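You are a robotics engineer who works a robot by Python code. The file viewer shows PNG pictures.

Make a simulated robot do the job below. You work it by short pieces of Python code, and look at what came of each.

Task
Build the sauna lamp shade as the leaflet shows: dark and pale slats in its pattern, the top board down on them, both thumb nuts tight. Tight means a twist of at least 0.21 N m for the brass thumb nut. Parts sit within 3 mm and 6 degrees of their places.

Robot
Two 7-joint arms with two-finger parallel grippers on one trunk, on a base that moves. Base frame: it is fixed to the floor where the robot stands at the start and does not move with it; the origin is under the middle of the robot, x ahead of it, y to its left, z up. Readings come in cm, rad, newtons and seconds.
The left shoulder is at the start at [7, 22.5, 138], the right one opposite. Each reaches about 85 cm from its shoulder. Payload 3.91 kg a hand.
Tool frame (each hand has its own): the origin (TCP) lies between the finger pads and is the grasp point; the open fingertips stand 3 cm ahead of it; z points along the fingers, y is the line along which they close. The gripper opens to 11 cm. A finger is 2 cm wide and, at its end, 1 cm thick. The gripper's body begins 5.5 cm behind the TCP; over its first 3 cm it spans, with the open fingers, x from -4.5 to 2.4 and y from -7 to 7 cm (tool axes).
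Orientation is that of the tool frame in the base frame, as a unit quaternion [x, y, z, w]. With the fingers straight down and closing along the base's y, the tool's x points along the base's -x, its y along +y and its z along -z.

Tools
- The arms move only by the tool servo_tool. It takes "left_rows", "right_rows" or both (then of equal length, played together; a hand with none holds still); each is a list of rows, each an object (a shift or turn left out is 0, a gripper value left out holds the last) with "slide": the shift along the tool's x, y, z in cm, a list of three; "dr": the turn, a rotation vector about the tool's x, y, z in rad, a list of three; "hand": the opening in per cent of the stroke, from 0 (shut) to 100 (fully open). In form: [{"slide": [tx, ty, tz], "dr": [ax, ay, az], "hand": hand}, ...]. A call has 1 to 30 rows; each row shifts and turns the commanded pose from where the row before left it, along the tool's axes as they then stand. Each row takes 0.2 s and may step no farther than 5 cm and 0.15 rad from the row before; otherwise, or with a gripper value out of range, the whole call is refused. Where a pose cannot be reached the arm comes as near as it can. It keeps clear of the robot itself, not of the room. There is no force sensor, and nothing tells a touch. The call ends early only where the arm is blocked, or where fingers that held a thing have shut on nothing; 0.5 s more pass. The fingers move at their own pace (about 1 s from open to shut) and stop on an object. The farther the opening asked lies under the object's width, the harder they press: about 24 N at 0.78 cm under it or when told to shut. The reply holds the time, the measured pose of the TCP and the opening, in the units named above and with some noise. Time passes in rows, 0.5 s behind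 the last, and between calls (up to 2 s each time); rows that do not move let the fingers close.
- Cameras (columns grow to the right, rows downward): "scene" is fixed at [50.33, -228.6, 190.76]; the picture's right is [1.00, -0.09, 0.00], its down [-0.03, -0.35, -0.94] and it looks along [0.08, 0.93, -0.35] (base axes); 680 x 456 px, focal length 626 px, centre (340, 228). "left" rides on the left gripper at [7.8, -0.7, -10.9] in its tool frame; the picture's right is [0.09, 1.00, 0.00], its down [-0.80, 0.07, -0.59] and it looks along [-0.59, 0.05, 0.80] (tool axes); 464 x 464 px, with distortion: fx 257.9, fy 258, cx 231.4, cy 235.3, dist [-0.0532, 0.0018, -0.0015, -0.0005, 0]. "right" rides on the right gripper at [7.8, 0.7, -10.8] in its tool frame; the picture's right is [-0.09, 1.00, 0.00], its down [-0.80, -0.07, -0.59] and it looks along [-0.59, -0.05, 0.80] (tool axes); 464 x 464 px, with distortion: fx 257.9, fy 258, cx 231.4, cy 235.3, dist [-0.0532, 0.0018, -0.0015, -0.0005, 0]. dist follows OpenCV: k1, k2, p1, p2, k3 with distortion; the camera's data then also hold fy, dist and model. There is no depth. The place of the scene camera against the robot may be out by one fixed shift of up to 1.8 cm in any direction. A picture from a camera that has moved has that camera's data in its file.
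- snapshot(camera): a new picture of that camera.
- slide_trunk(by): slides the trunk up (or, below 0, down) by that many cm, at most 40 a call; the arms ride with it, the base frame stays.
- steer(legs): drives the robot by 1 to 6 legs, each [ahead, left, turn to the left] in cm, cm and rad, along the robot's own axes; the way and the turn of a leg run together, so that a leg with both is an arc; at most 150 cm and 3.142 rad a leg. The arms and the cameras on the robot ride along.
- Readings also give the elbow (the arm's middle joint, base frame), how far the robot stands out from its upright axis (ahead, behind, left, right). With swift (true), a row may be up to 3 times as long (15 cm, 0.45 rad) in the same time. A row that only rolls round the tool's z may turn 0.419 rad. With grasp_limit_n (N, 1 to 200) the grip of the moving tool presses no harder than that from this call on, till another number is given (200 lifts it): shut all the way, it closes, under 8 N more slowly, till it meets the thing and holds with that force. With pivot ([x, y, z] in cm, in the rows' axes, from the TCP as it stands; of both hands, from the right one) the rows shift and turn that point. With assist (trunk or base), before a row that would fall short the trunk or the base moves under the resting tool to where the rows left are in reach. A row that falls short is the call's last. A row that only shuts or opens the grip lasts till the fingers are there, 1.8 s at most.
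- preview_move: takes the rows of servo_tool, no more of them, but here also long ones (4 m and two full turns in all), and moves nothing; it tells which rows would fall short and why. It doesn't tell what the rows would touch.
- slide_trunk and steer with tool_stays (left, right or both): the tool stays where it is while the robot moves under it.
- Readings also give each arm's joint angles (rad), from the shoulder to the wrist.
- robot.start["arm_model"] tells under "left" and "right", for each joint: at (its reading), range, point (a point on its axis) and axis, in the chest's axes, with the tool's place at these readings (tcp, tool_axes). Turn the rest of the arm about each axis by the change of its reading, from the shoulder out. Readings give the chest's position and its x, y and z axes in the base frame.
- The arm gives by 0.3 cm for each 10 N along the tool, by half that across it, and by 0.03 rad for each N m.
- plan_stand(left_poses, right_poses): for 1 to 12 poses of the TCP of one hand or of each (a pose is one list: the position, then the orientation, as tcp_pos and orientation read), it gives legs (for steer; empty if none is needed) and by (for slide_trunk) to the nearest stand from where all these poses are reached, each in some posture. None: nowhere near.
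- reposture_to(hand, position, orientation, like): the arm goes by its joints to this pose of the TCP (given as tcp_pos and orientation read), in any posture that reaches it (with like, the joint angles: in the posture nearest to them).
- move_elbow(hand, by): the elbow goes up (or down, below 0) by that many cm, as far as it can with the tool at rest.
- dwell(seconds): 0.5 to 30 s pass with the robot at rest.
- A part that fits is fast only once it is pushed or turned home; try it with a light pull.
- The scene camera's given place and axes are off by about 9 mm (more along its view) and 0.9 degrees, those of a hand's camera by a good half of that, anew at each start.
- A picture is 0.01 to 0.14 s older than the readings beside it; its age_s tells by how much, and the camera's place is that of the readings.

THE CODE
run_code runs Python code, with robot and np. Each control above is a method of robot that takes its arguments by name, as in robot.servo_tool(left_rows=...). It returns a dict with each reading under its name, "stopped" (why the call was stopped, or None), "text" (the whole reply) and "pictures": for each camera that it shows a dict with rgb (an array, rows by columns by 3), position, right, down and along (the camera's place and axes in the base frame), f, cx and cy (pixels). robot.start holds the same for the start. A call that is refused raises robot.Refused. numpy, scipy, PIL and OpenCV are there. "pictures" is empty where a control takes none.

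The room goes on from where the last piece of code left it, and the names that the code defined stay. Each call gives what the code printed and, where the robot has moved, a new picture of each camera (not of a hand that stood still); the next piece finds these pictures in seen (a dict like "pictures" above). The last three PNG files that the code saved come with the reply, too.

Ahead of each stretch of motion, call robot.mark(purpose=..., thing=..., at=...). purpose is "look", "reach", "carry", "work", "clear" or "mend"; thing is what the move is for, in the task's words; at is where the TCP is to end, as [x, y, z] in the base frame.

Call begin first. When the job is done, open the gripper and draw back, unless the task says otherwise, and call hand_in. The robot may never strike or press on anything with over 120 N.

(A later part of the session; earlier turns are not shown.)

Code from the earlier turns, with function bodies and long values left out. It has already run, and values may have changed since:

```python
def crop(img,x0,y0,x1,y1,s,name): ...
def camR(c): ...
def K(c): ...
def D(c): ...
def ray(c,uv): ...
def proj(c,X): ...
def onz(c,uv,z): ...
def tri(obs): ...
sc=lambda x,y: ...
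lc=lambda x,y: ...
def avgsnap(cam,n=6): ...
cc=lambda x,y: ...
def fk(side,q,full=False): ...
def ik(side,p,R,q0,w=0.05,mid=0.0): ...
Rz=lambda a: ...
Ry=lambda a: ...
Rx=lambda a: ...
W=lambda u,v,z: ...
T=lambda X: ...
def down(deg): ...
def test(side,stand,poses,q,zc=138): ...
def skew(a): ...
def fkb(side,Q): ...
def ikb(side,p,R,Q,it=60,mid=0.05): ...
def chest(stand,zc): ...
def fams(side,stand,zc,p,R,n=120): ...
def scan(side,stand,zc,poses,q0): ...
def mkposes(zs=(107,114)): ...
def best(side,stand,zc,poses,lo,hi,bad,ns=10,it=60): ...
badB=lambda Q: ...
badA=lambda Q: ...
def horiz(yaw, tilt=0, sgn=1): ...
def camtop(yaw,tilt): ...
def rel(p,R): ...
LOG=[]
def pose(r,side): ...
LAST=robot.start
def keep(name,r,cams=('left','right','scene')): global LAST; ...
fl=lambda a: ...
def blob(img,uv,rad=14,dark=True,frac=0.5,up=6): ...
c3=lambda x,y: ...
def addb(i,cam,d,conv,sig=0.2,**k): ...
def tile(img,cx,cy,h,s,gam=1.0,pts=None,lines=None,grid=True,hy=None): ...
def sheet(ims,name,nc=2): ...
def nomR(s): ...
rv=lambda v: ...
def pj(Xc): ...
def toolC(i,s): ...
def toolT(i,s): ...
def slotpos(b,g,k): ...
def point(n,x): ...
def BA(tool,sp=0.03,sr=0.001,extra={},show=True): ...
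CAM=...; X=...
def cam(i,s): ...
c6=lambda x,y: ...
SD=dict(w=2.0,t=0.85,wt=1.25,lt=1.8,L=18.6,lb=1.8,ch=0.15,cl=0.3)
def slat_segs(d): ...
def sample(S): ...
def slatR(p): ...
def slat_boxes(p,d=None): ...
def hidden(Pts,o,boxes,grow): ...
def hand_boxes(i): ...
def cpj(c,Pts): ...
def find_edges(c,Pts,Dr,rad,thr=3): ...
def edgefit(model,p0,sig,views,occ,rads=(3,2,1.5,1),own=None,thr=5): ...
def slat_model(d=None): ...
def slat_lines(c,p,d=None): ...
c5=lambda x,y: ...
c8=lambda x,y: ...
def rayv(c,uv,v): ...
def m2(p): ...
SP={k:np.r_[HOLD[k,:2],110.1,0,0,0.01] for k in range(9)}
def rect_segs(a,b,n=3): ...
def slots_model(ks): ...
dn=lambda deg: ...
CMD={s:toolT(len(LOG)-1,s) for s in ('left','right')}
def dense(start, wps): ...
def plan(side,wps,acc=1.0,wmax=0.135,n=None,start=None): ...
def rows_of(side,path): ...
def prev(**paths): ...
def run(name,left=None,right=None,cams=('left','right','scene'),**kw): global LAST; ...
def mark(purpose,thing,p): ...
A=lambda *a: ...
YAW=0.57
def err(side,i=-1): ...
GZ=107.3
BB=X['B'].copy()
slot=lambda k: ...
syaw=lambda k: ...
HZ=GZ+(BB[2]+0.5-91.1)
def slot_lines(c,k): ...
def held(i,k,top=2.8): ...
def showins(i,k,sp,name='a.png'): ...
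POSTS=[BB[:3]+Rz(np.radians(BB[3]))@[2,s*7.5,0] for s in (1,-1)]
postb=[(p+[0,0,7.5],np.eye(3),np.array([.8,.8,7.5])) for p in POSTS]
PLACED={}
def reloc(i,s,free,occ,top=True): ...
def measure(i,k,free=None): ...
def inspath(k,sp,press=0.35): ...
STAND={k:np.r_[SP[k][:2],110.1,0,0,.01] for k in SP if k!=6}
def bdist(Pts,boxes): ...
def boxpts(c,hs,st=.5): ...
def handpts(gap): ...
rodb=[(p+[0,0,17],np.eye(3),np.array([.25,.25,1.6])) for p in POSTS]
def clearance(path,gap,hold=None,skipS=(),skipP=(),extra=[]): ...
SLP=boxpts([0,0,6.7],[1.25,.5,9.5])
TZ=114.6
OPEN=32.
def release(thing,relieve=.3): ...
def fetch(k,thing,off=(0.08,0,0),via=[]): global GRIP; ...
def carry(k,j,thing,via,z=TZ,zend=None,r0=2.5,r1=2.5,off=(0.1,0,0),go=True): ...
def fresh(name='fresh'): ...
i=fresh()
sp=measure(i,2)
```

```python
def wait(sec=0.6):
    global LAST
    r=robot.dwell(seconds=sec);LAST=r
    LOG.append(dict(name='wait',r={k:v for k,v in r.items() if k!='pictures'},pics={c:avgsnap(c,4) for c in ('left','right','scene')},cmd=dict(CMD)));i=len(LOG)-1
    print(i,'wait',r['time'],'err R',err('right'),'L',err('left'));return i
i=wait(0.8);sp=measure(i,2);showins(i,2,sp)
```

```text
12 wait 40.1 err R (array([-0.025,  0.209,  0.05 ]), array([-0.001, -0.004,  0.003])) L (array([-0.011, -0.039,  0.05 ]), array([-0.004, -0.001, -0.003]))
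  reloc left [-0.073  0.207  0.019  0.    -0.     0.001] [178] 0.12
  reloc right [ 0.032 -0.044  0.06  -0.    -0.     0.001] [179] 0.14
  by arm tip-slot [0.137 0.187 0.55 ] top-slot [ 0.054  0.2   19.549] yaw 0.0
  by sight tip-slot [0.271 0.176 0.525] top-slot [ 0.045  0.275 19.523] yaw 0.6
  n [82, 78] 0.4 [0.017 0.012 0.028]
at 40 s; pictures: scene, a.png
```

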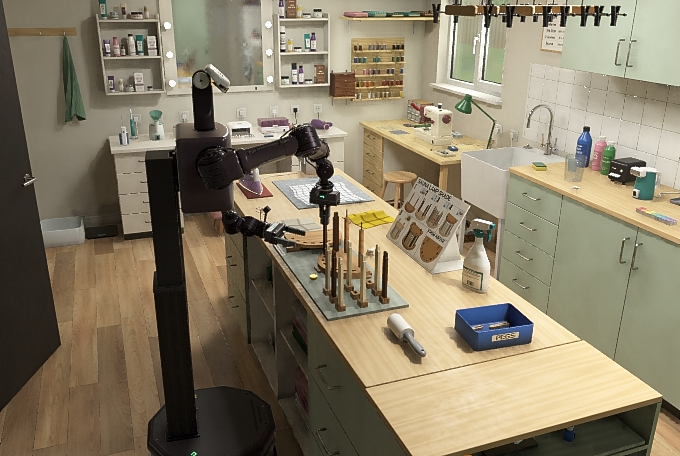

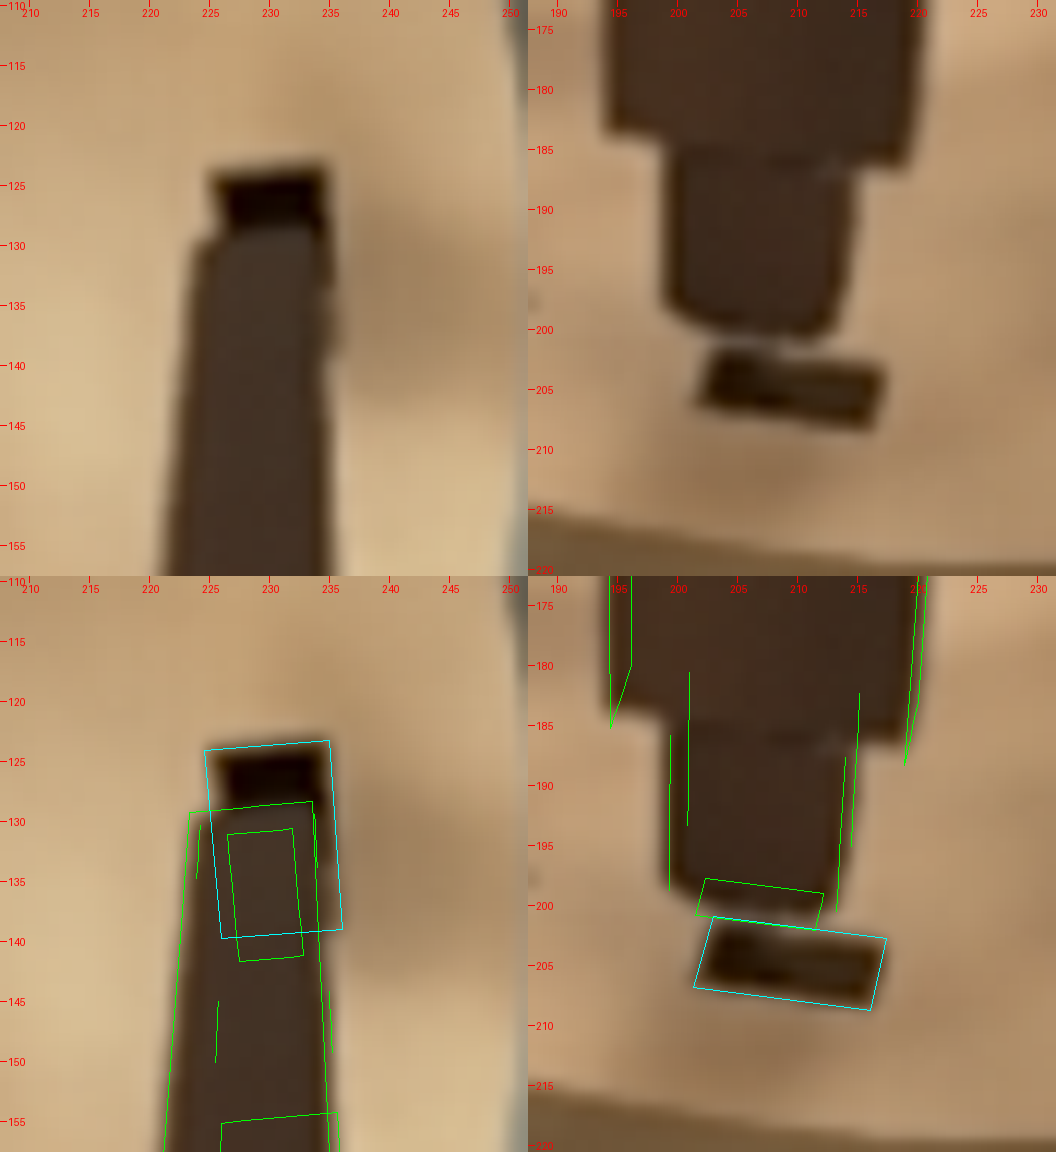

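```python
def reloc(i,s,free,occ,top=True):
    CAM.pop((i,s),None);c=cam(i,s);Pa,Da=slots_model(range(9))(np.r_[X['Tb'],1.03,1.63])
    c['position']=c['position']+0.5*(toolC(i,s)[0]-toolT(i,s)[0])
    if not top: Pa,Da=Pa[:0],Da[:0]
    if len(free):
        Pb,Db=slots_model(free)(np.r_[BB,.95,1.56]);Pa=np.vstack([Pa,Pb]);Da=np.vstack([Da,Db])
    o=c['position'].copy()
    p,sd,n,m=edgefit(lambda z:((Pa-o-z[:3])@rv(z[3:])+o,Da@rv(z[3:])),np.zeros(6),[.06]*3+[.0015]*3,[(c,hand_boxes(i))],occ,rads=(2,1.5,1),thr=12)
    R=rv(p[3:])@camR(c);c.update(position=o+p[:3],right=R[:,0],down=R[:,1],along=R[:,2]);print('  reloc',s,p,n,m);return c
def tipoff(k,sp): return (sp[:3]+slatR(sp)@[0,0,-19]-slot(k))
def align(k,sp):
    p,R=CMD['right'];g=sp[:3]+slatR(sp)@[0,0,-2.8];d=np.r_[(slot(k)-g)[:2],-max(0,tipoff(k,sp)[2]-.3)]
    i=run('align',right=plan('right',[dict(p=p+d,R=rv([-sp[3],-sp[4],0])@R)],n=2));sp=measure(i,k);showins(i,k,sp);return sp
def insert(k,sp):
    i=run(f'insert b{k}',right=inspath(k,sp))
    sp=measure(i,k,free=[j for j in range(9) if j not in PLACED and j!=k]);showins(i,k,sp,'b.png')
    ok=abs(tipoff(k,sp)[2]+2)<.2 and abs(toolT(i,'right')[0][2]-107.83)<.22 and not LAST['stopped']
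    if ok: PLACED[k]=np.r_[slot(k)+[0,0,17],0,0,np.radians(BB[3]+20*(k-4))]
    print('seated',ok);return ok
sp=align(2,sp)
if np.linalg.norm(tipoff(2,sp)[:2])<.15: insert(2,sp)
```

```text
13 align t 41.5 
   right [ 61.19 -16.44 110.24] err [-0.03 -0.02  0.1 ] [0.001 0.003 0.003] gap 0.95 [ 1.87  0.05 -2.02  1.44 -1.18  0.36  1.98] chest z 138.09
  reloc left [-0.047  0.01   0.029  0.    -0.     0.   ] [178] 0.12
  reloc right [-0.028  0.007 -0.009 -0.001  0.     0.001] [175] 0.2
  by arm tip-slot [-0.249 -0.192  0.381] top-slot [ 0.025 -0.304 19.379] yaw 0.0
  by sight tip-slot [-0.197 -0.184  0.413] top-slot [ 0.067 -0.243 19.411] yaw 0.5
  n [84, 80] 0.27 [0.011 0.011 0.02 ]
at 42 s; pictures: scene, right, a.png
```

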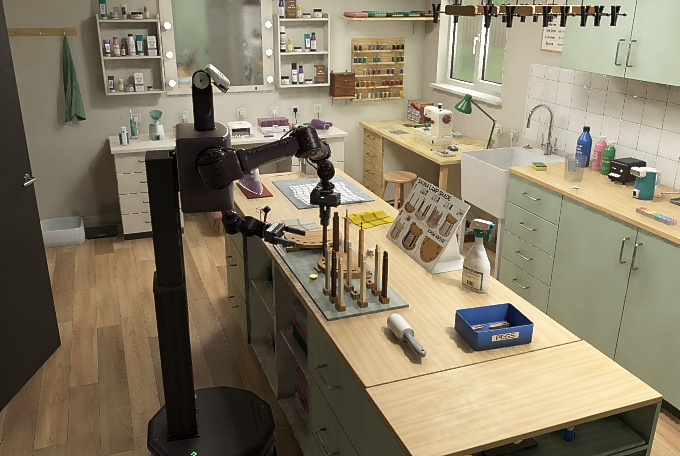

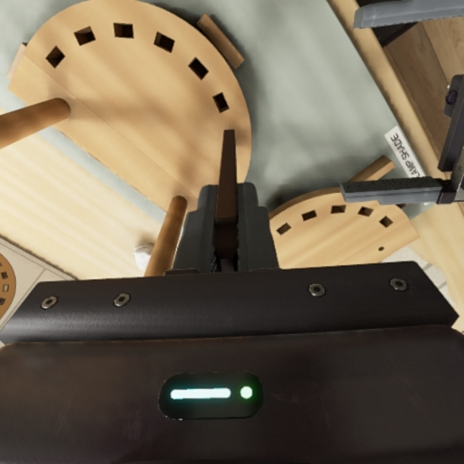

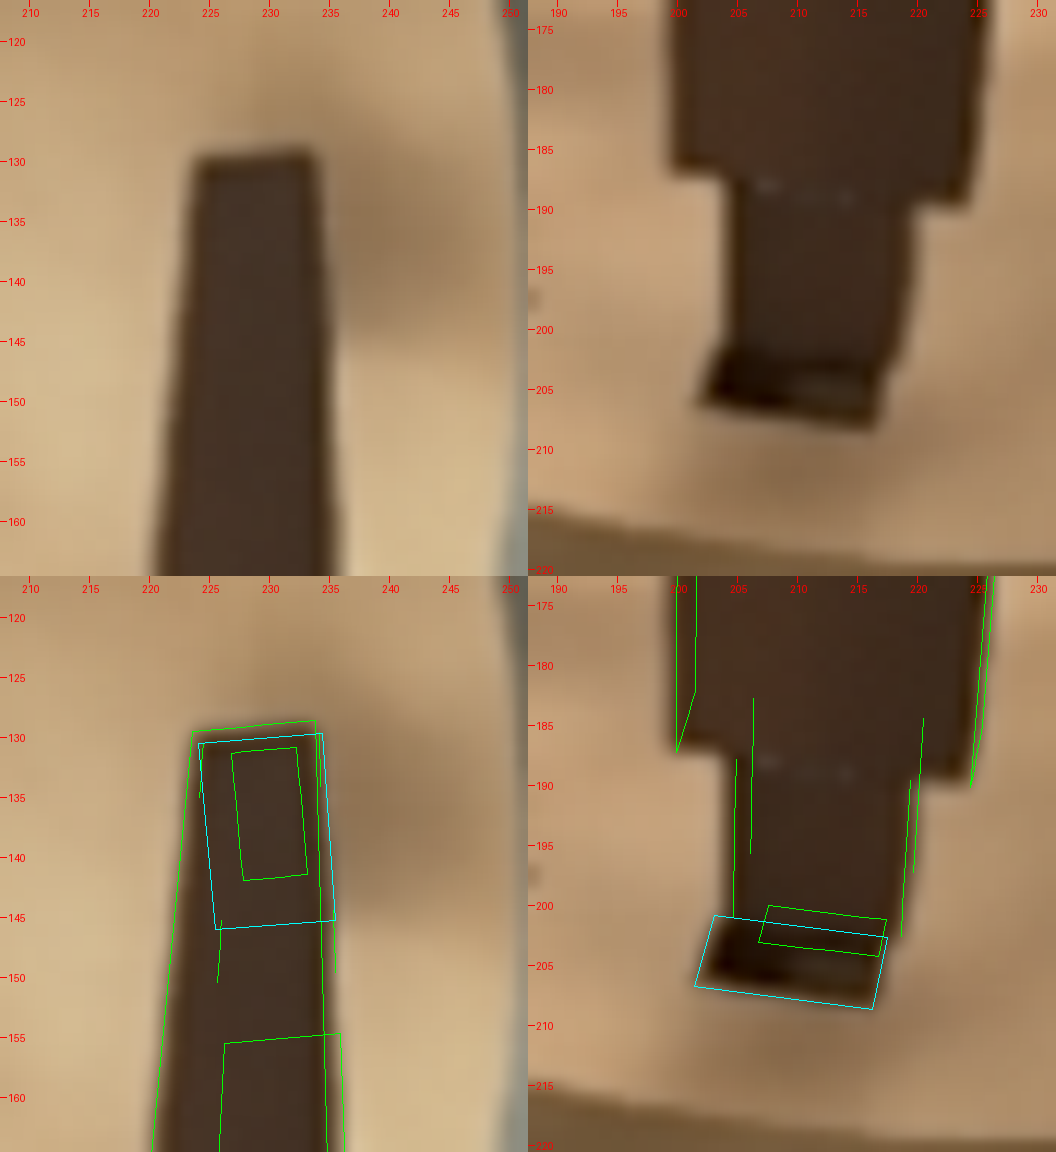

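```python
def inspath(k,sp,press=0.3,d=None):
    p,R=CMD['right'];t=tipoff(k,sp);h=t[2];d=np.r_[-.7*t[:2] if d is None else d,0]
    dR=rv([-.6*sp[3],-.6*sp[4],0]);e=dR@[0,0,16.2]-[0,0,16.2]
    return plan('right',[dict(p=p+d-[0,0,max(0.05,min(0.3,h-.25))],v=.4),dict(p=p+d+e-[0,0,h+2+press],R=dR@R,v=.7)],acc=.5)
def insert(k,sp,d=None):
    i=run(f'insert b{k}',right=inspath(k,sp,d=d))
    sp=measure(i,k,free=[j for j in range(9) if j not in PLACED and j!=k]);showins(i,k,sp,'b.png')
    ok=abs(tipoff(k,sp)[2]+2)<.2 and abs(toolT(i,'right')[0][2]-107.83)<.22 and not LAST['stopped']
    if ok: PLACED[k]=np.r_[slot(k)+[0,0,17],0,0,np.radians(BB[3]+20*(k-4))]
    print('seated',ok);return ok
insert(2,sp)
for j in range(10,len(LOG)):print(j,toolC(j,'left')[0],toolT(j,'left')[0],CAM[(j,'left')][0],LOG[j]['r']['chest position'],LOG[j]['r']['left_joint angles'])
```

```text
14 insert b2 t 43.0 
   right [ 61.12 -16.27 107.91] err [-0.1  -0.    0.49] [ 0.    -0.002  0.003] gap 0.95 [ 1.82  0.04 -2.04  1.43 -1.14  0.31  1.98] chest z 138.2
  reloc left [-0.057  0.06  -0.03  -0.002  0.001  0.001] [170] 0.12
  reloc right [ 0.037  0.013 -0.017  0.003  0.     0.   ] [171] 0.24
  by arm tip-slot [-0.101 -0.052 -1.95 ] top-slot [-0.078 -0.124 17.049] yaw 0.0
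  by sight tip-slot [ 0.017 -0.026 -1.936] top-slot [-0.061 -0.052 17.064] yaw 0.9
  n [86, 78] 0.41 [0.015 0.013 0.023]
seated True
10 [ 50.002 -10.498 101.365] [ 50.051 -10.924 101.41 ] [ 42.472  -4.464 110.842] [16.11, -9.98, 138.1] [0.183, 0.904, -1.548, 2.039, 0.958, -0.072, -2.669]
11 [ 50.002 -10.498 101.365] [ 50.051 -10.924 101.41 ] [ 42.473  -4.463 110.844] [16.11, -9.98, 138.1] [0.183, 0.904, -1.548, 2.039, 0.958, -0.072, -2.669]
12 [ 50.025 -10.525 101.364] [ 50.085 -10.954 101.4  ] [ 42.518  -4.478 110.831] [16.14, -9.99, 138.09] [0.183, 0.904, -1.548, 2.039, 0.958, -0.072, -2.669]
13 [ 50.026 -10.524 101.364] [ 50.075 -10.952 101.4  ] [ 42.509  -4.458 110.823] [16.14, -9.99, 138.09] [0.183, 0.904, -1.548, 2.039, 0.958, -0.072, -2.669]
14 [ 49.953 -10.643 101.542] [ 49.995 -10.94  101.42 ] [ 42.413  -4.486 110.869] [15.92, -9.95, 138.2] [0.183, 0.904, -1.548, 2.039, 0.958, -0.072, -2.667]
at 43 s; pictures: scene, right, b.png
```

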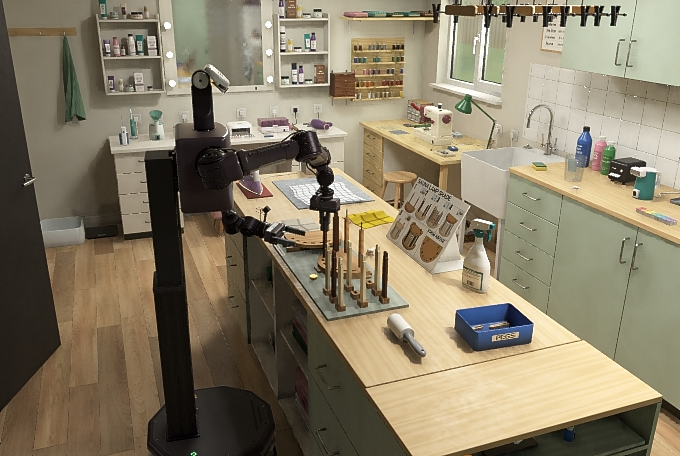

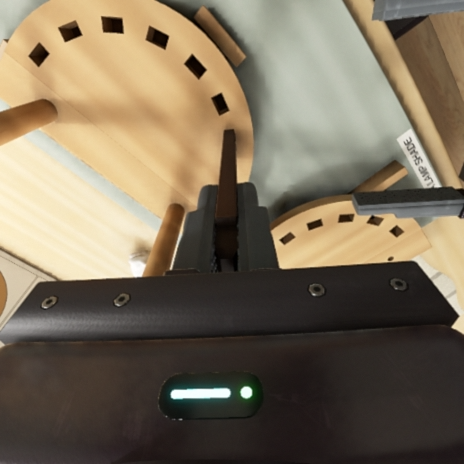

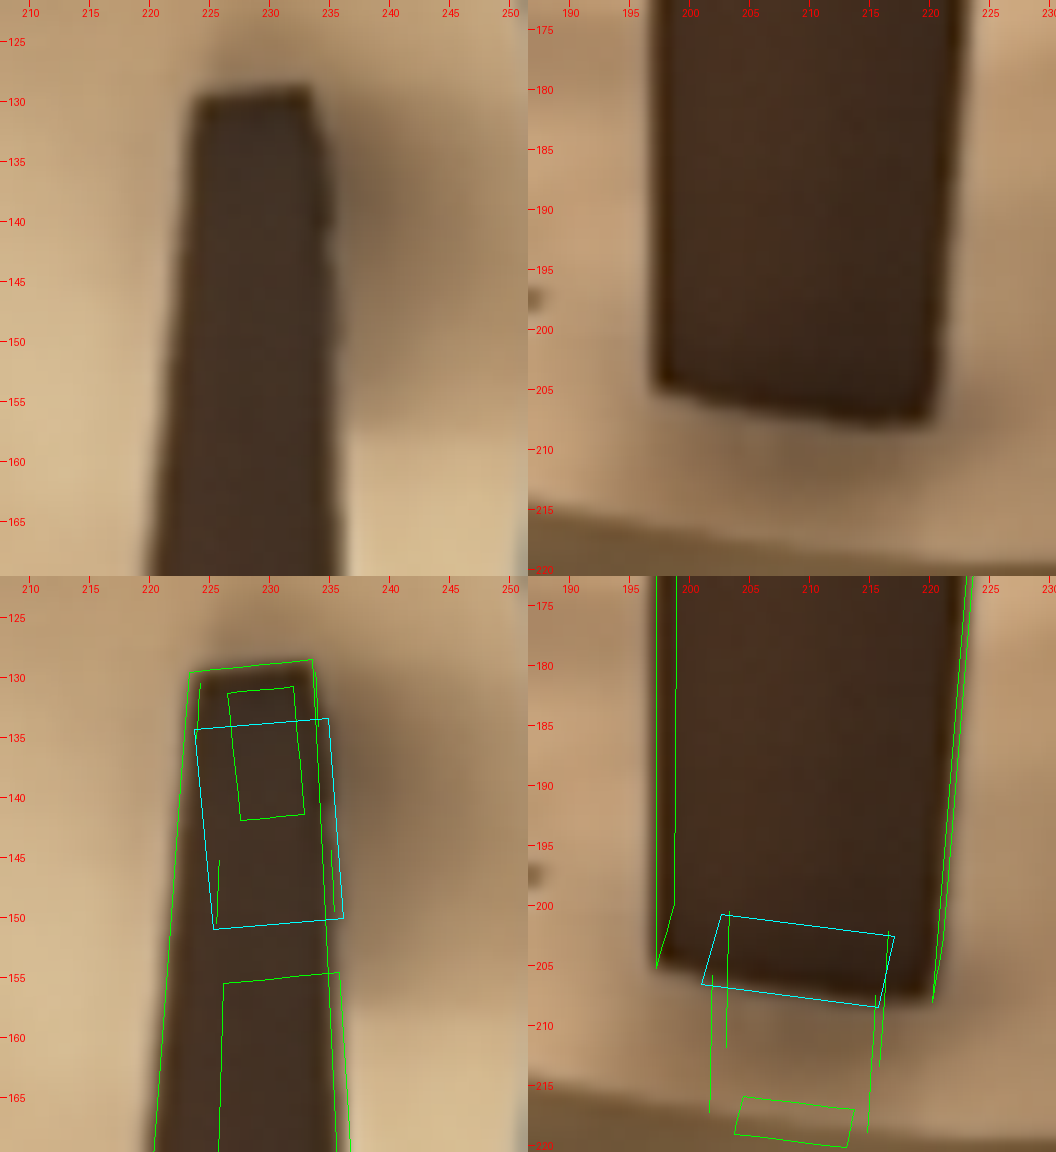

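```python
release('dark slat')
fetch(8,'dark slat')
sp=carry(8,8,'dark slat',[dict(p=A(65,-52.8,TZ),r=2.5,v=2.5),dict(p=A(66,-43,TZ),R=dn(110),r=4)],zend=114,r0=2,off=(.03,-.03,0))
```

```text
15 release t 45.4 
   right [ 61.04 -16.17 114.68] err [-0.19  0.09  0.08] [0.004 0.001 0.001] gap 3.57 [ 1.94  0.06 -1.96  1.46 -1.24  0.41  1.98] chest z 138.25
clearance [1.  1.  2.4 4.3 3.5 3.9 3.  2.6 1.8 1.8 2.1 1.3 1.2 1.2 1.2 1.2]
preview {'right': 18} every row is in reach
16 grip s8 t 50.9 
   right [ 69.78 -55.02 107.4 ] err [0.01 0.12 0.1 ] [-0.001  0.004 -0.   ] gap 0.97 [ 1.78  0.56 -2.25  0.98 -1.18  0.45  0.33] chest z 138.11
  slat in hand [0.115 0.096 0.101]
clearance [3.6 4.1 3.8 3.1 2.8 2.8 2.4 2.6 2.8 2.9 3.3 4.1 4.9 4.2 3.3 2.9 1.9 1.8 1.8]
preview {'right': 20} every row is in reach
17 hover b8 t 56.0 
   right [ 67.29 -32.55 110.37] err [ 0.08 -0.17  0.01] [ 0.006 -0.001 -0.002] gap 0.97 [ 1.94  0.31 -2.24  1.4  -1.08  0.44 -0.43] chest z 137.99
  reloc left [ 0.008  0.001 -0.076 -0.    -0.    -0.002] [168] 0.12
  reloc right [-0.029  0.058 -0.032 -0.001 -0.     0.001] [93] 0.13
  by arm tip-slot [ 0.018 -0.085  0.51 ] top-slot [-0.007 -0.196 19.509] yaw 0.0
  by sight tip-slot [-0.075 -0.105  0.535] top-slot [-0.094 -0.215 19.535] yaw 0.6
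  n [92, 74] 0.19 [0.022 0.012 0.032]
at 56 s; pictures: scene, right, a.png
```

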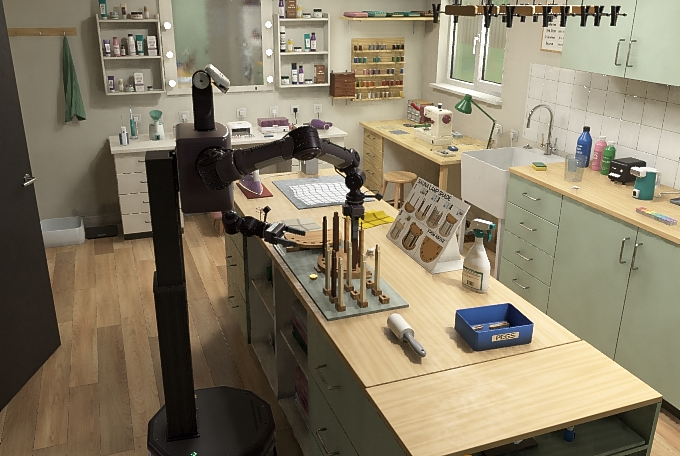

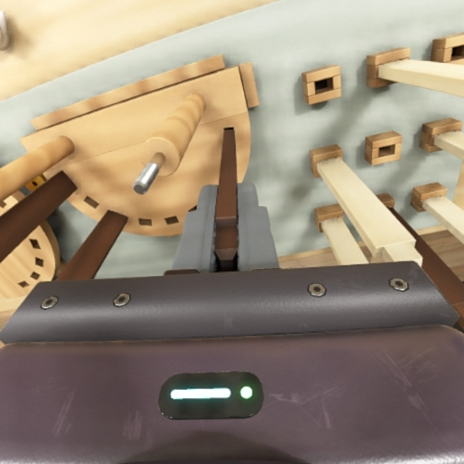

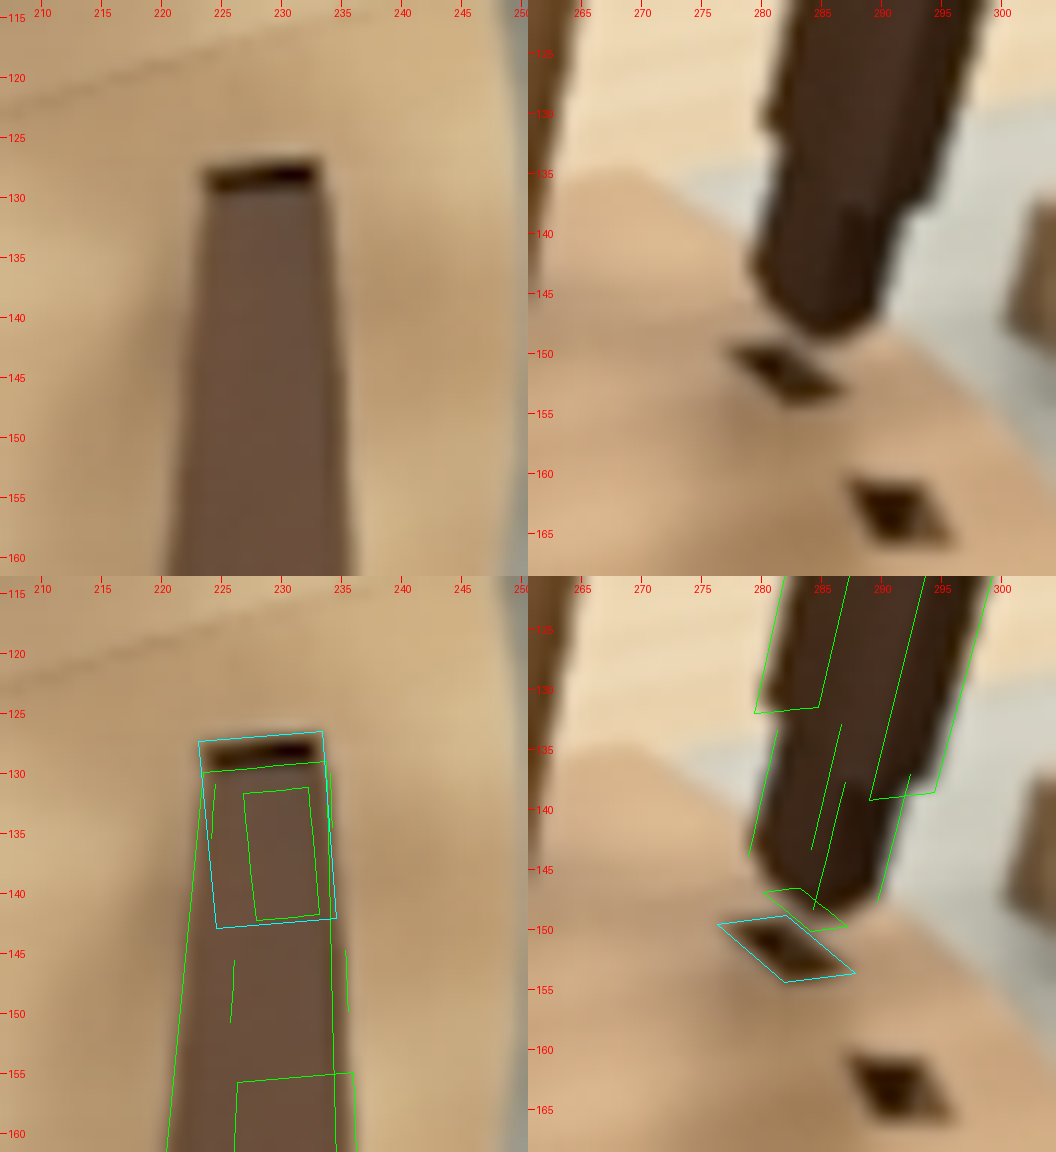

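```python
if insert(8,sp,d=-.6*tipoff(8,sp)[:2]):
    release('dark slat')
    fetch(1,'dark slat')
    GRIP=GRIP*.5
    sp=carry(1,6,'dark slat',[dict(p=A(57.7,-45.8,113.8),r=3,v=2.5),dict(p=A(57.4,-38,113.8),R=dn(100),r=4)],z=113.8,zend=113.5,r0=2,off=(.05,0,0))
```

```text
18 insert b8 t 57.4 
   right [ 67.1 -32.3 107.8] err [-0.17 -0.04  0.27] [ 0.003 -0.011  0.002] gap 0.97 [ 1.86  0.32 -2.19  1.37 -1.09  0.36 -0.45] chest z 138.13
  reloc left [ 0.021 -0.003 -0.083 -0.    -0.    -0.   ] [152] 0.12
  reloc right [ 0.101  0.004 -0.05  -0.001 -0.002 -0.002] [67] 0.13
  by arm tip-slot [-0.029  0.067 -2.06 ] top-slot [-0.223  0.07  16.939] yaw 0.0
  by sight tip-slot [-0.003  0.028 -1.958] top-slot [-0.241  0.028 17.041] yaw 0.5
  n [77, 73] 0.17 [0.014 0.01  0.016]
seated True
19 release t 59.9 
   right [ 66.95 -32.31 114.79] err [-0.31 -0.05  0.19] [-0.001 -0.002 -0.   ] gap 3.57 [ 1.98  0.33 -2.14  1.39 -1.21  0.45 -0.48] chest z 138.12
clearance [1.  1.  1.  1.3 1.7 1.7 1.8 1.7 1.8 1.9 1.8 1.7 1.2 1.2 1.2 1.2 1.2]
preview {'right': 19} every row is in reach
20 grip s1 t 65.3 
   right [ 53.54 -48.99 107.44] err [ 0.05 -0.14  0.14] [-0.001  0.002 -0.   ] gap 0.97 [ 1.97  1.03 -2.22  1.89 -1.22  0.1   0.7 ] chest z 138.04
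  slat in hand [-0.145  0.128  0.14 ]
clearance [3.8 4.  3.3 2.7 2.2 2.  1.9 3.5 5.1 4.4 4.1 4.  4.1 4.1]
preview {'right': 15} every row is in reach
21 hover b6 t 69.4 
   right [ 61.29 -28.98 110.35] err [-0.14  0.08 -0.01] [ 0.001 -0.006 -0.003] gap 0.97 [ 1.92  0.39 -2.08  1.65 -1.16  0.28  0.42] chest z 138.03
  reloc left [-0.064  0.009 -0.01  -0.    -0.    -0.002] [137] 0.12
  reloc right [ 0.179 -0.019  0.009 -0.    -0.     0.004] [73] 0.12
  by arm tip-slot [0.043 0.048 0.49 ] top-slot [-0.062  0.025 19.489] yaw 0.0
  by sight tip-slot [ 0.247 -0.06   0.482] top-slot [-0.012  0.057 19.48 ] yaw -0.7
  n [99, 82] 0.24 [0.011 0.014 0.013]
at 69 s; pictures: scene, right, b.png, a.png
```

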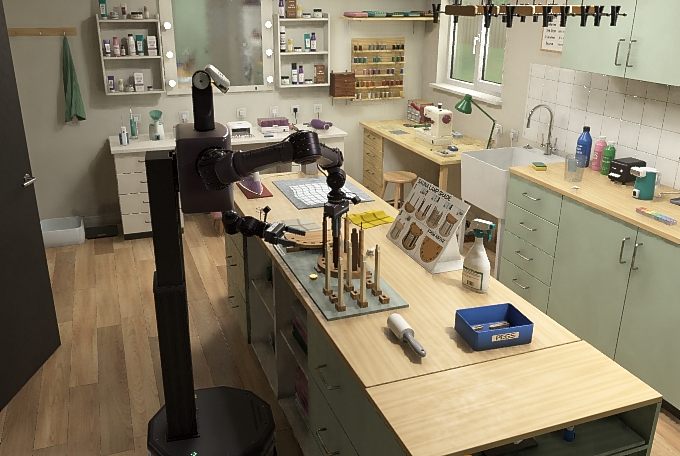

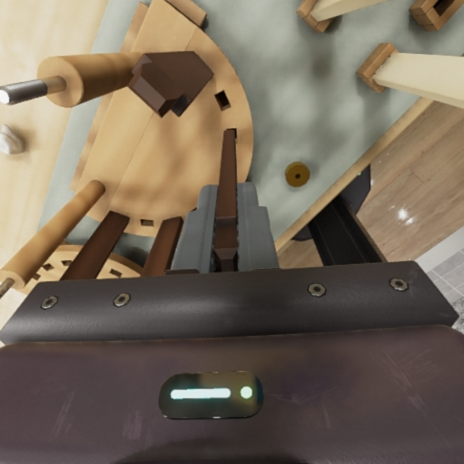

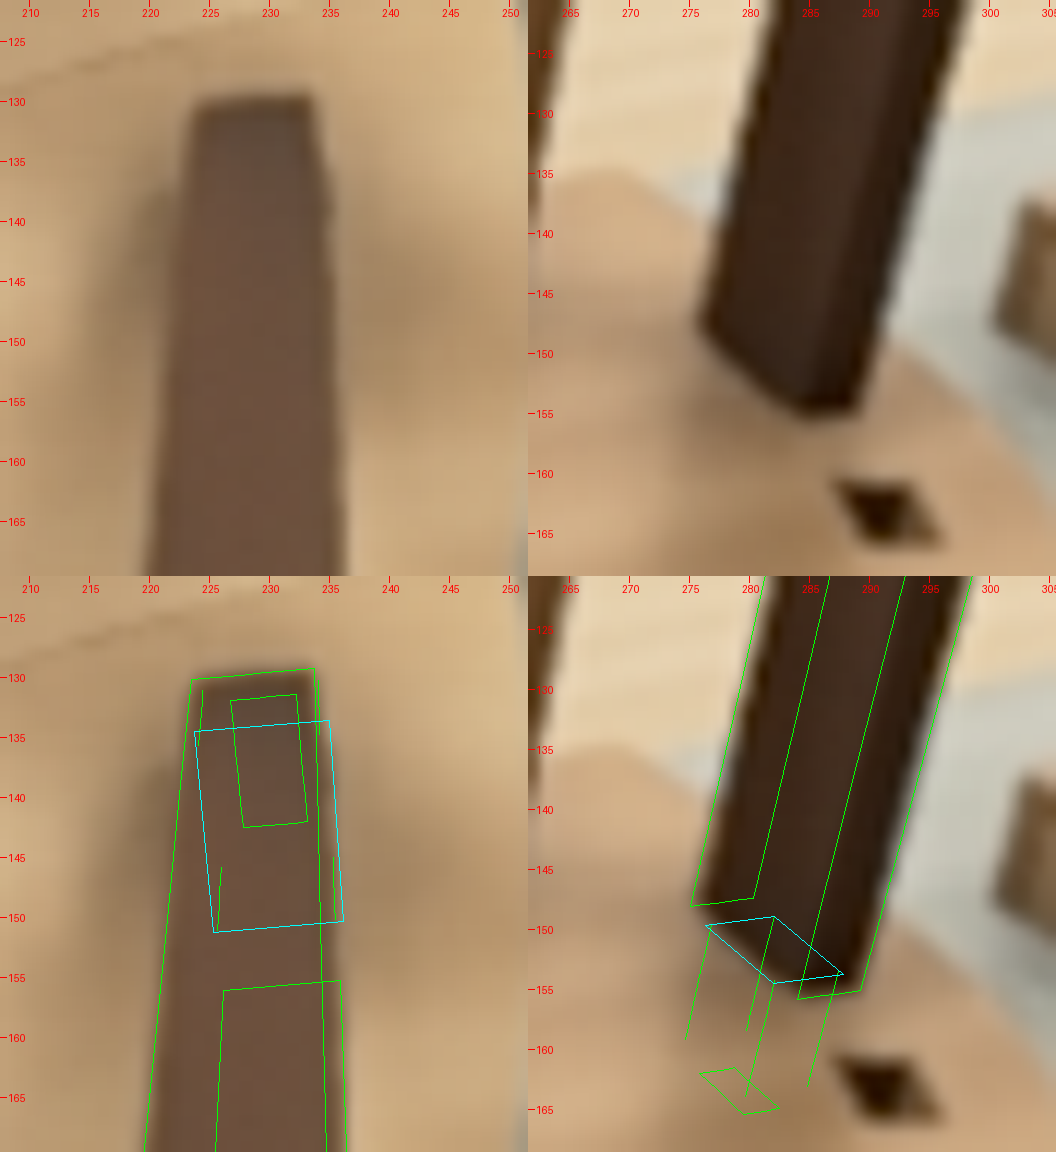

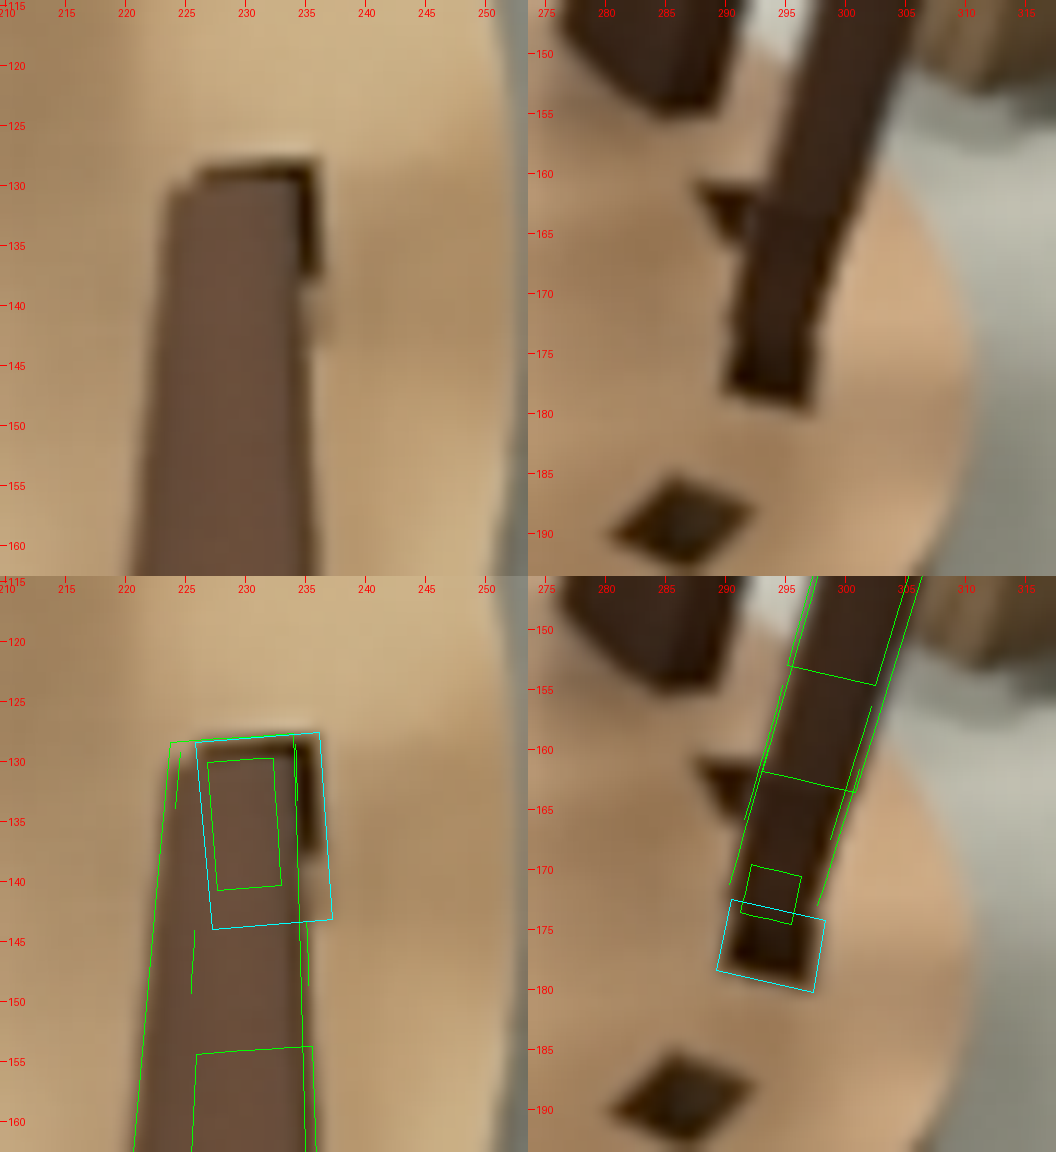

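```python
def incam(i,k,tip,top):
    p,R=CAM[(i,'right')];return np.r_[(slot(k)+tip-p)@R,(slot(k)+top-p)@R]
IC=np.array([incam(6,0,A(-0.046,0.057,0.592),A(-0.163,0.023,19.592)),incam(10,2,A(0.285,0.214,0.651),A(0.044,0.334,19.649)),incam(13,2,A(-0.197,-0.184,0.413),A(0.067,-0.243,19.411)),incam(17,8,A(-0.075,-0.105,0.535),A(-0.094,-0.215,19.535))]);print(IC);IC=IC.mean(0)
def measure(i,k,free=None):
    sp=held(i,k);occ=postb+[b for j in PLACED for b in slat_boxes(PLACED[j])]
    free=[j for j in range(9) if j not in PLACED] if free is None else free
    cs={s:reloc(i,s,free,occ+slat_boxes(sp)) for s in ('left','right')}
    for s in cs: CAM[(i,s)]=(cs[s]['position'],camR(cs[s]))
    o,R=CAM[(i,'right')];tip=o+R@IC[:3];top=o+R@IC[3:];z=(top-tip)/19;s2=np.r_[top,-z[1],z[0],sp[5]]
    p,sd,n,m=edgefit(slat_model(),s2,[.06,.06,.06,.004,.004,.01],[(cs[s],hand_boxes(i)) for s in cs],occ,own=slat_boxes,rads=(1.2,1))
    for nm,q in (('by arm',sp),('by cam',s2),('by sight',p)): print(' ',nm,'tip-slot',q[:3]+slatR(q)@[0,0,-19]-slot(k),'top-slot',q[:3]-slot(k))
    print('  n',n,m,sd[:3]);return p
sp=measure(21,6)
insert(6,sp,d=A(-0.10,-0.055))
```

```text
[[ -0.142 -10.065  25.93   -0.168   1.253  10.668]
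 [ -0.177  -9.997  25.947  -0.059   1.332  10.695]
 [ -0.138 -10.004  25.943  -0.151   1.341  10.702]
 [ -0.136 -10.002  26.036  -0.161   1.323  10.78 ]]
  reloc left [-0.064  0.009 -0.01  -0.    -0.    -0.002] [137] 0.12
  reloc right [ 0.179 -0.019  0.009 -0.    -0.     0.004] [73] 0.12
  by arm tip-slot [0.043 0.048 0.49 ] top-slot [-0.062  0.025 19.489]
  by cam tip-slot [0.191 0.021 0.518] top-slot [ 0.037 -0.046 19.517]
  by sight tip-slot [ 0.235 -0.042  0.474] top-slot [ 0.04  -0.022 19.473]
  n [86, 83] 0.23 [0.01  0.013 0.013]
22 insert b6 t 70.9 
   right [ 61.38 -29.08 107.85] err [-0.05  0.05  0.26] [-0.001 -0.003 -0.003] gap 0.97 [ 1.86  0.38 -2.1   1.61 -1.14  0.25  0.41] chest z 137.97
  reloc left [-0.037  0.005  0.002 -0.    -0.001 -0.001] [130] 0.12
  reloc right [ 0.041 -0.04   0.001 -0.    -0.001  0.003] [38] 0.2
  by arm tip-slot [ 0.006 -0.081 -2.01 ] top-slot [ 0.058 -0.069 16.989]
  by cam tip-slot [ 0.09  -0.08  -1.947] top-slot [ 0.092 -0.11  17.053]
  by sight tip-slot [ 0.037 -0.024 -2.024] top-slot [ 0.121 -0.033 16.976]
  n [103, 86] 0.2 [0.01  0.011 0.01 ]
seated True
at 71 s; pictures: scene, right, b.png
```

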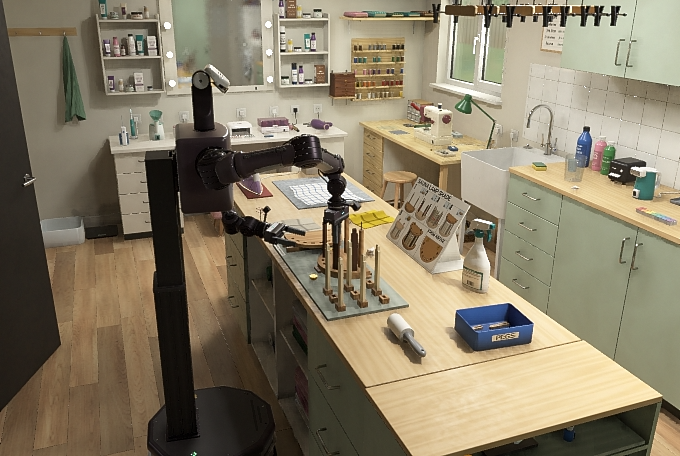

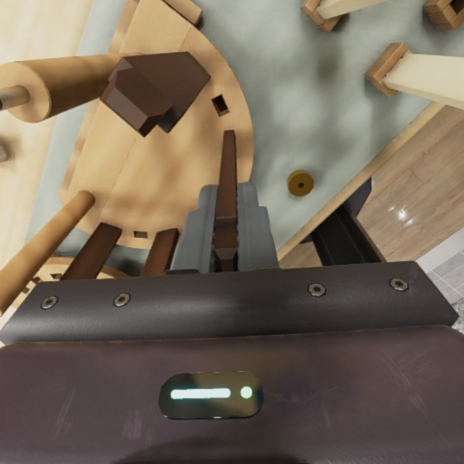

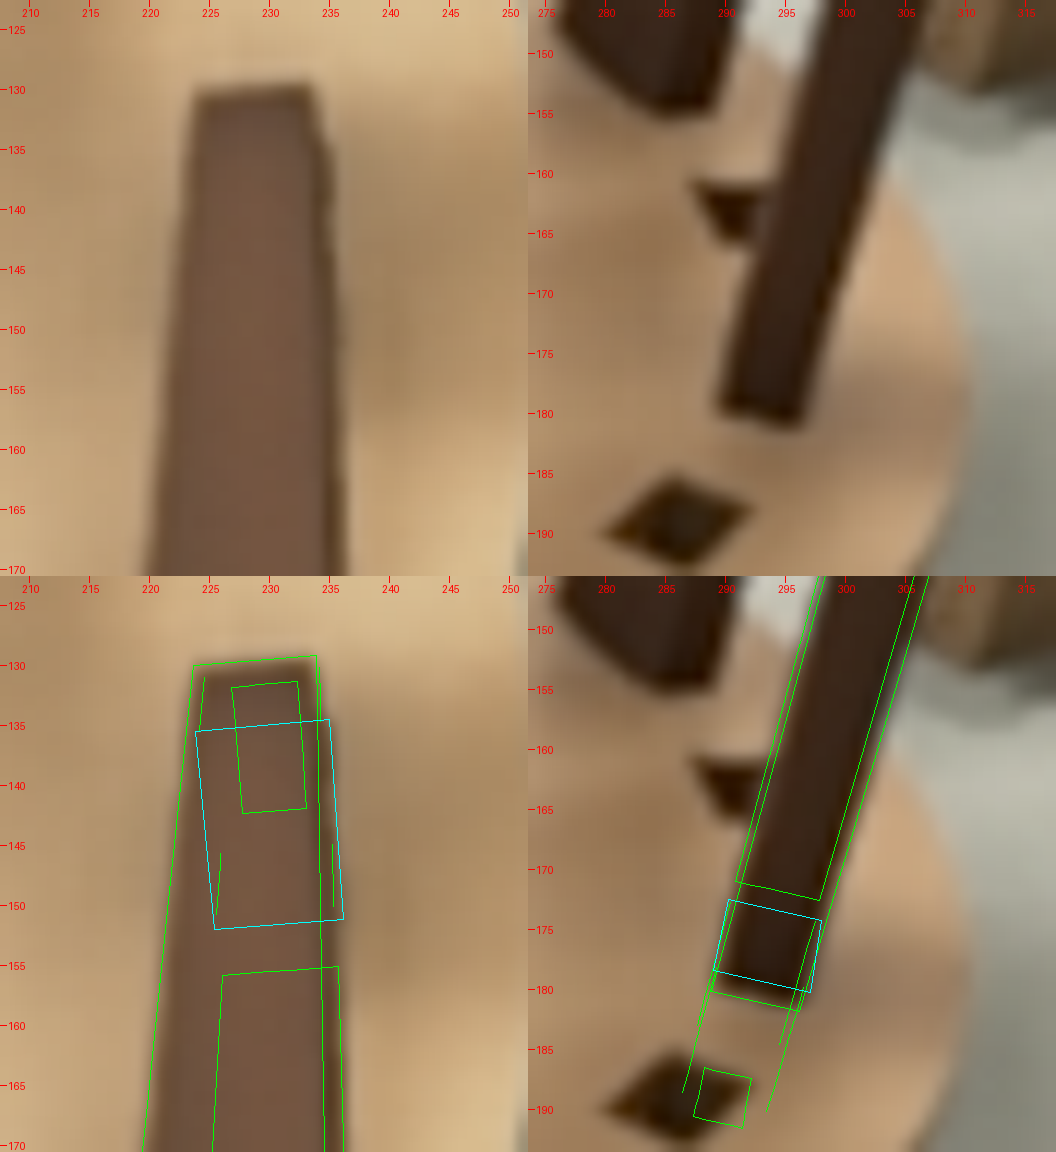

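```python
rad=lambda k,d,z:np.r_[(slot(k)+(slot(k)-BB[:3])/10*d)[:2],z]
def carry(k,j,thing,via,z=TZ,zend=None,r0=2.5,r1=2.5,off=(0.0,0,0),go=True,vend=4.):
    p0=CMD['right'][0];e=np.r_[slot(j)[:2],HZ]+off-dn(syaw(j))[:,0]*GRIP[0]*.3
    path=plan('right',[dict(p=np.r_[p0[:2],z],r=r0,v=3)]+via+[dict(p=np.r_[e[:2],zend or z],R=dn(syaw(j)),r=r1,v=vend),dict(p=e,v=min(3,vend))])
    cl=clearance(path,1,SLP,skipS=(k,),extra=hand_boxes(len(LOG)-1)[:5]);ok=prev(right=path)
    if not go:return
    assert cl>0.6 and ok
    mark('carry',thing,np.r_[slot(j)[:2],107.85]);i=run(f'hover b{j}',right=path);STAND.pop(k)
    sp=measure(i,j);showins(i,j,sp);return sp
release('dark slat')
fetch(0,'pale slat',off=(0.04,0,0))
sp=carry(0,1,'pale slat',[dict(p=A(55,-24.3,114),R=dn(45),r=6),dict(p=rad(1,-5.5,113),R=dn(syaw(1)),r=2.5,v=3)],z=113,zend=112,r0=1.8,r1=1.2,vend=1.5)
```

```text
23 release t 73.3 
   right [ 61.36 -29.07 114.7 ] err [-0.07  0.05  0.1 ] [-0.001 -0.003 -0.003] gap 3.55 [ 1.98  0.4  -2.03  1.64 -1.25  0.35  0.4 ] chest z 138.01
clearance [1.  1.  1.  2.7 2.5 1.8 1.7 1.2 1.2 1.2 1.2 1.2]
preview {'right': 14} every row is in reach
24 grip s0 t 77.0 
   right [ 53.39 -42.44 107.48] err [ 0.02 -0.04  0.18] [-0.003 -0.002  0.004] gap 0.97 [ 1.95  0.87 -2.2   1.96 -1.18  0.1   0.91] chest z 138.19
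  slat in hand [-0.044  0.059  0.18 ]
clearance [3.6 5.2 5.7 6.  6.5 5.7 4.2 3.8 3.8 4.1 3.  2.2 2.4 2.6 1.8 1.1 0.8 0.8 0.8]
preview {'right': 20} every row is in reach
25 hover b1 t 81.9 
   right [ 63.87 -13.91 110.5 ] err [ 0.04 -0.01  0.14] [ 0.001 -0.004  0.001] gap 0.97 [ 1.83 -0.06 -2.    1.26 -1.21  0.38  2.26] chest z 138.11
  reloc left [-0.15   0.033  0.03  -0.001 -0.     0.001] [126] 0.12
  reloc right [-0.03   0.097 -0.067  0.     0.001  0.002] [195] 0.13
  by arm tip-slot [ 0.094 -0.005  0.64 ] top-slot [ 0.018 -0.015 19.639]
  by cam tip-slot [0.132 0.029 0.639] top-slot [ 0.037  0.06  19.639]
  by sight tip-slot [0.176 0.023 0.694] top-slot [-0.061  0.075 19.692]
  n [93, 56] 0.23 [0.014 0.01  0.018]
at 82 s; pictures: scene, right, a.png
```

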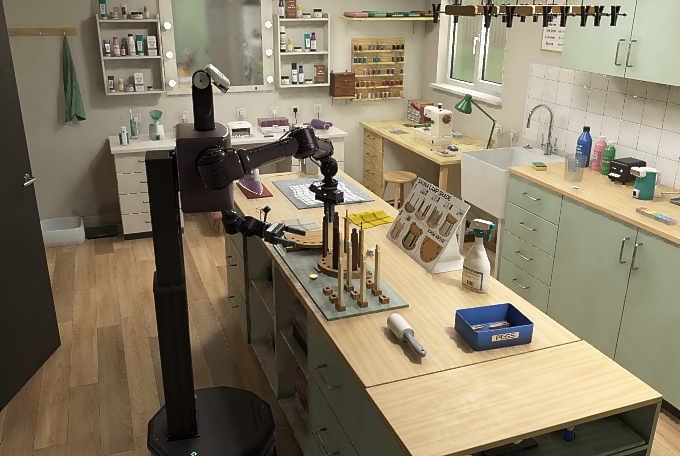

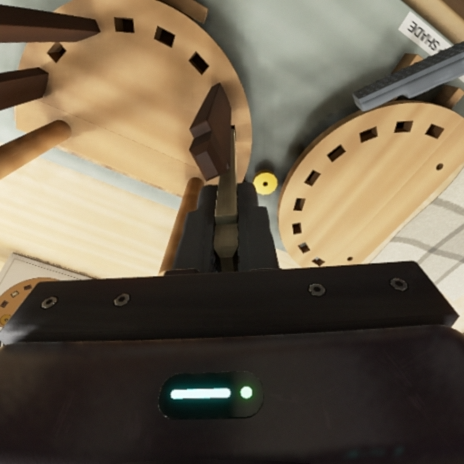

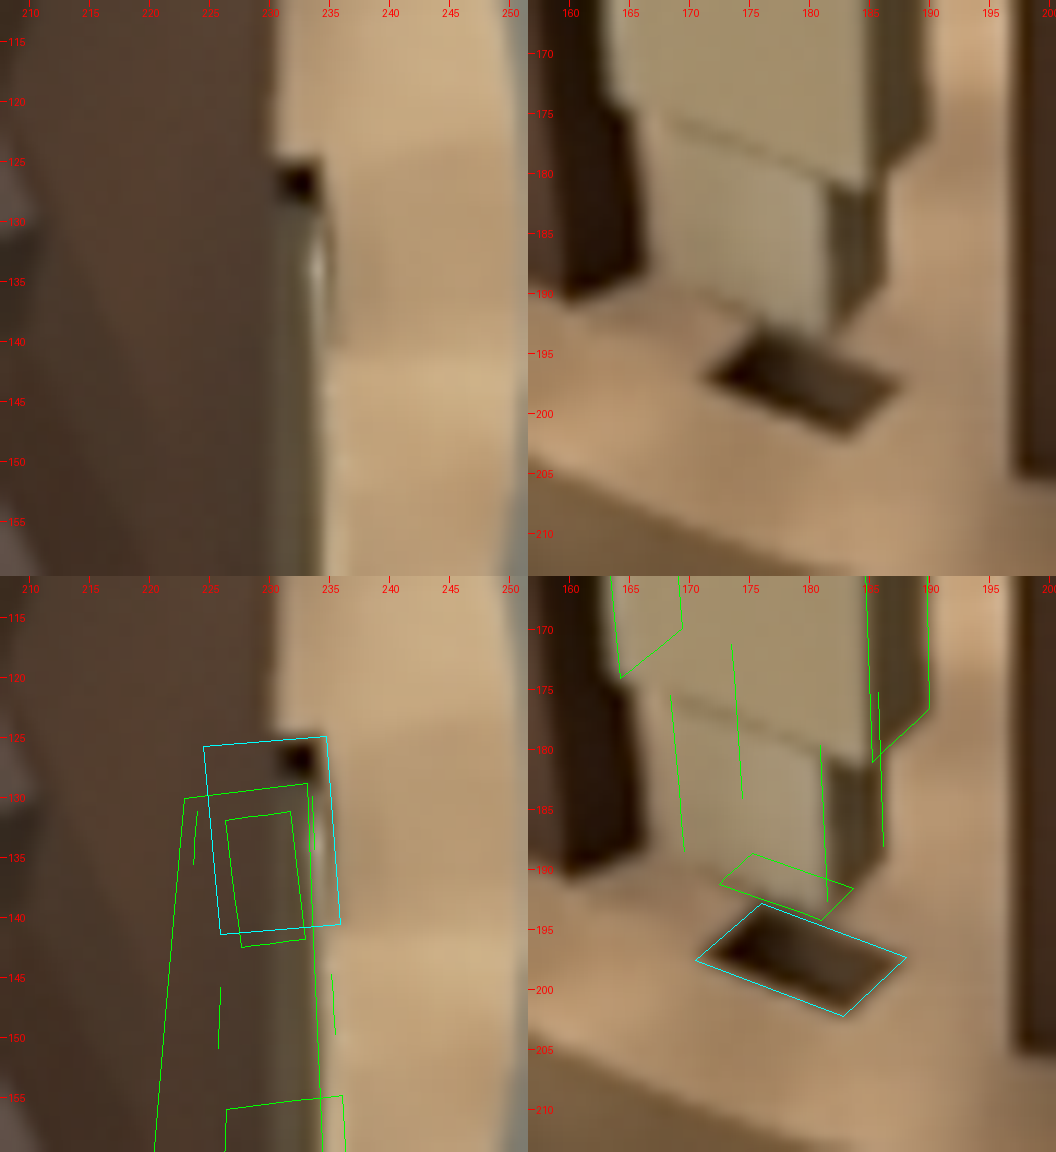

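```python
def insert(k,sp,d=None):
    i=run(f'insert b{k}',right=inspath(k,sp,d=-.55*tipoff(k,sp)[:2] if d is None else d,press=.25))
    sp=measure(i,k,free=[j for j in range(9) if j not in PLACED and j!=k]);showins(i,k,sp,'b.png')
    ok=abs(tipoff(k,sp)[2]+2)<.22 and abs(toolT(i,'right')[0][2]-107.83-GRIP[2])<.25 and not LAST['stopped']
    if ok: PLACED[k]=np.r_[slot(k)+[0,0,17],0,0,np.radians(BB[3]+20*(k-4))]
    print('seated',ok);return ok
if insert(1,sp):
    release('pale slat')
    fetch(3,'pale slat',off=(0.04,0,-.08))
    sp=carry(3,7,'pale slat',[dict(p=rad(7,5,111.8),R=dn(syaw(7)),r=2,v=3)],z=111.8,zend=111.6,r0=1.5,r1=1.0,vend=1.5)
```

```text
26 insert b1 t 83.7 
   right [ 63.98 -13.93 107.72] err [0.13 0.01 0.3 ] [0.001 0.001 0.003] gap 0.97 [ 1.77 -0.08 -2.03  1.2  -1.19  0.36  2.24] chest z 138.1
  reloc left [-0.028  0.009 -0.022 -0.001 -0.     0.   ] [110] 0.12
  reloc right [-0.005  0.     0.099 -0.     0.001 -0.001] [181] 0.18
  by arm tip-slot [ 0.001  0.013 -2.14 ] top-slot [ 0.162 -0.041 16.859]
  by cam tip-slot [-0.    -0.037 -2.016] top-slot [ 0.151 -0.038 16.983]
  by sight tip-slot [ 0.049 -0.024 -1.971] top-slot [ 0.071 -0.022 17.029]
  n [90, 34] 0.22 [0.014 0.011 0.013]
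seated False
at 84 s; pictures: scene, right, b.png
```

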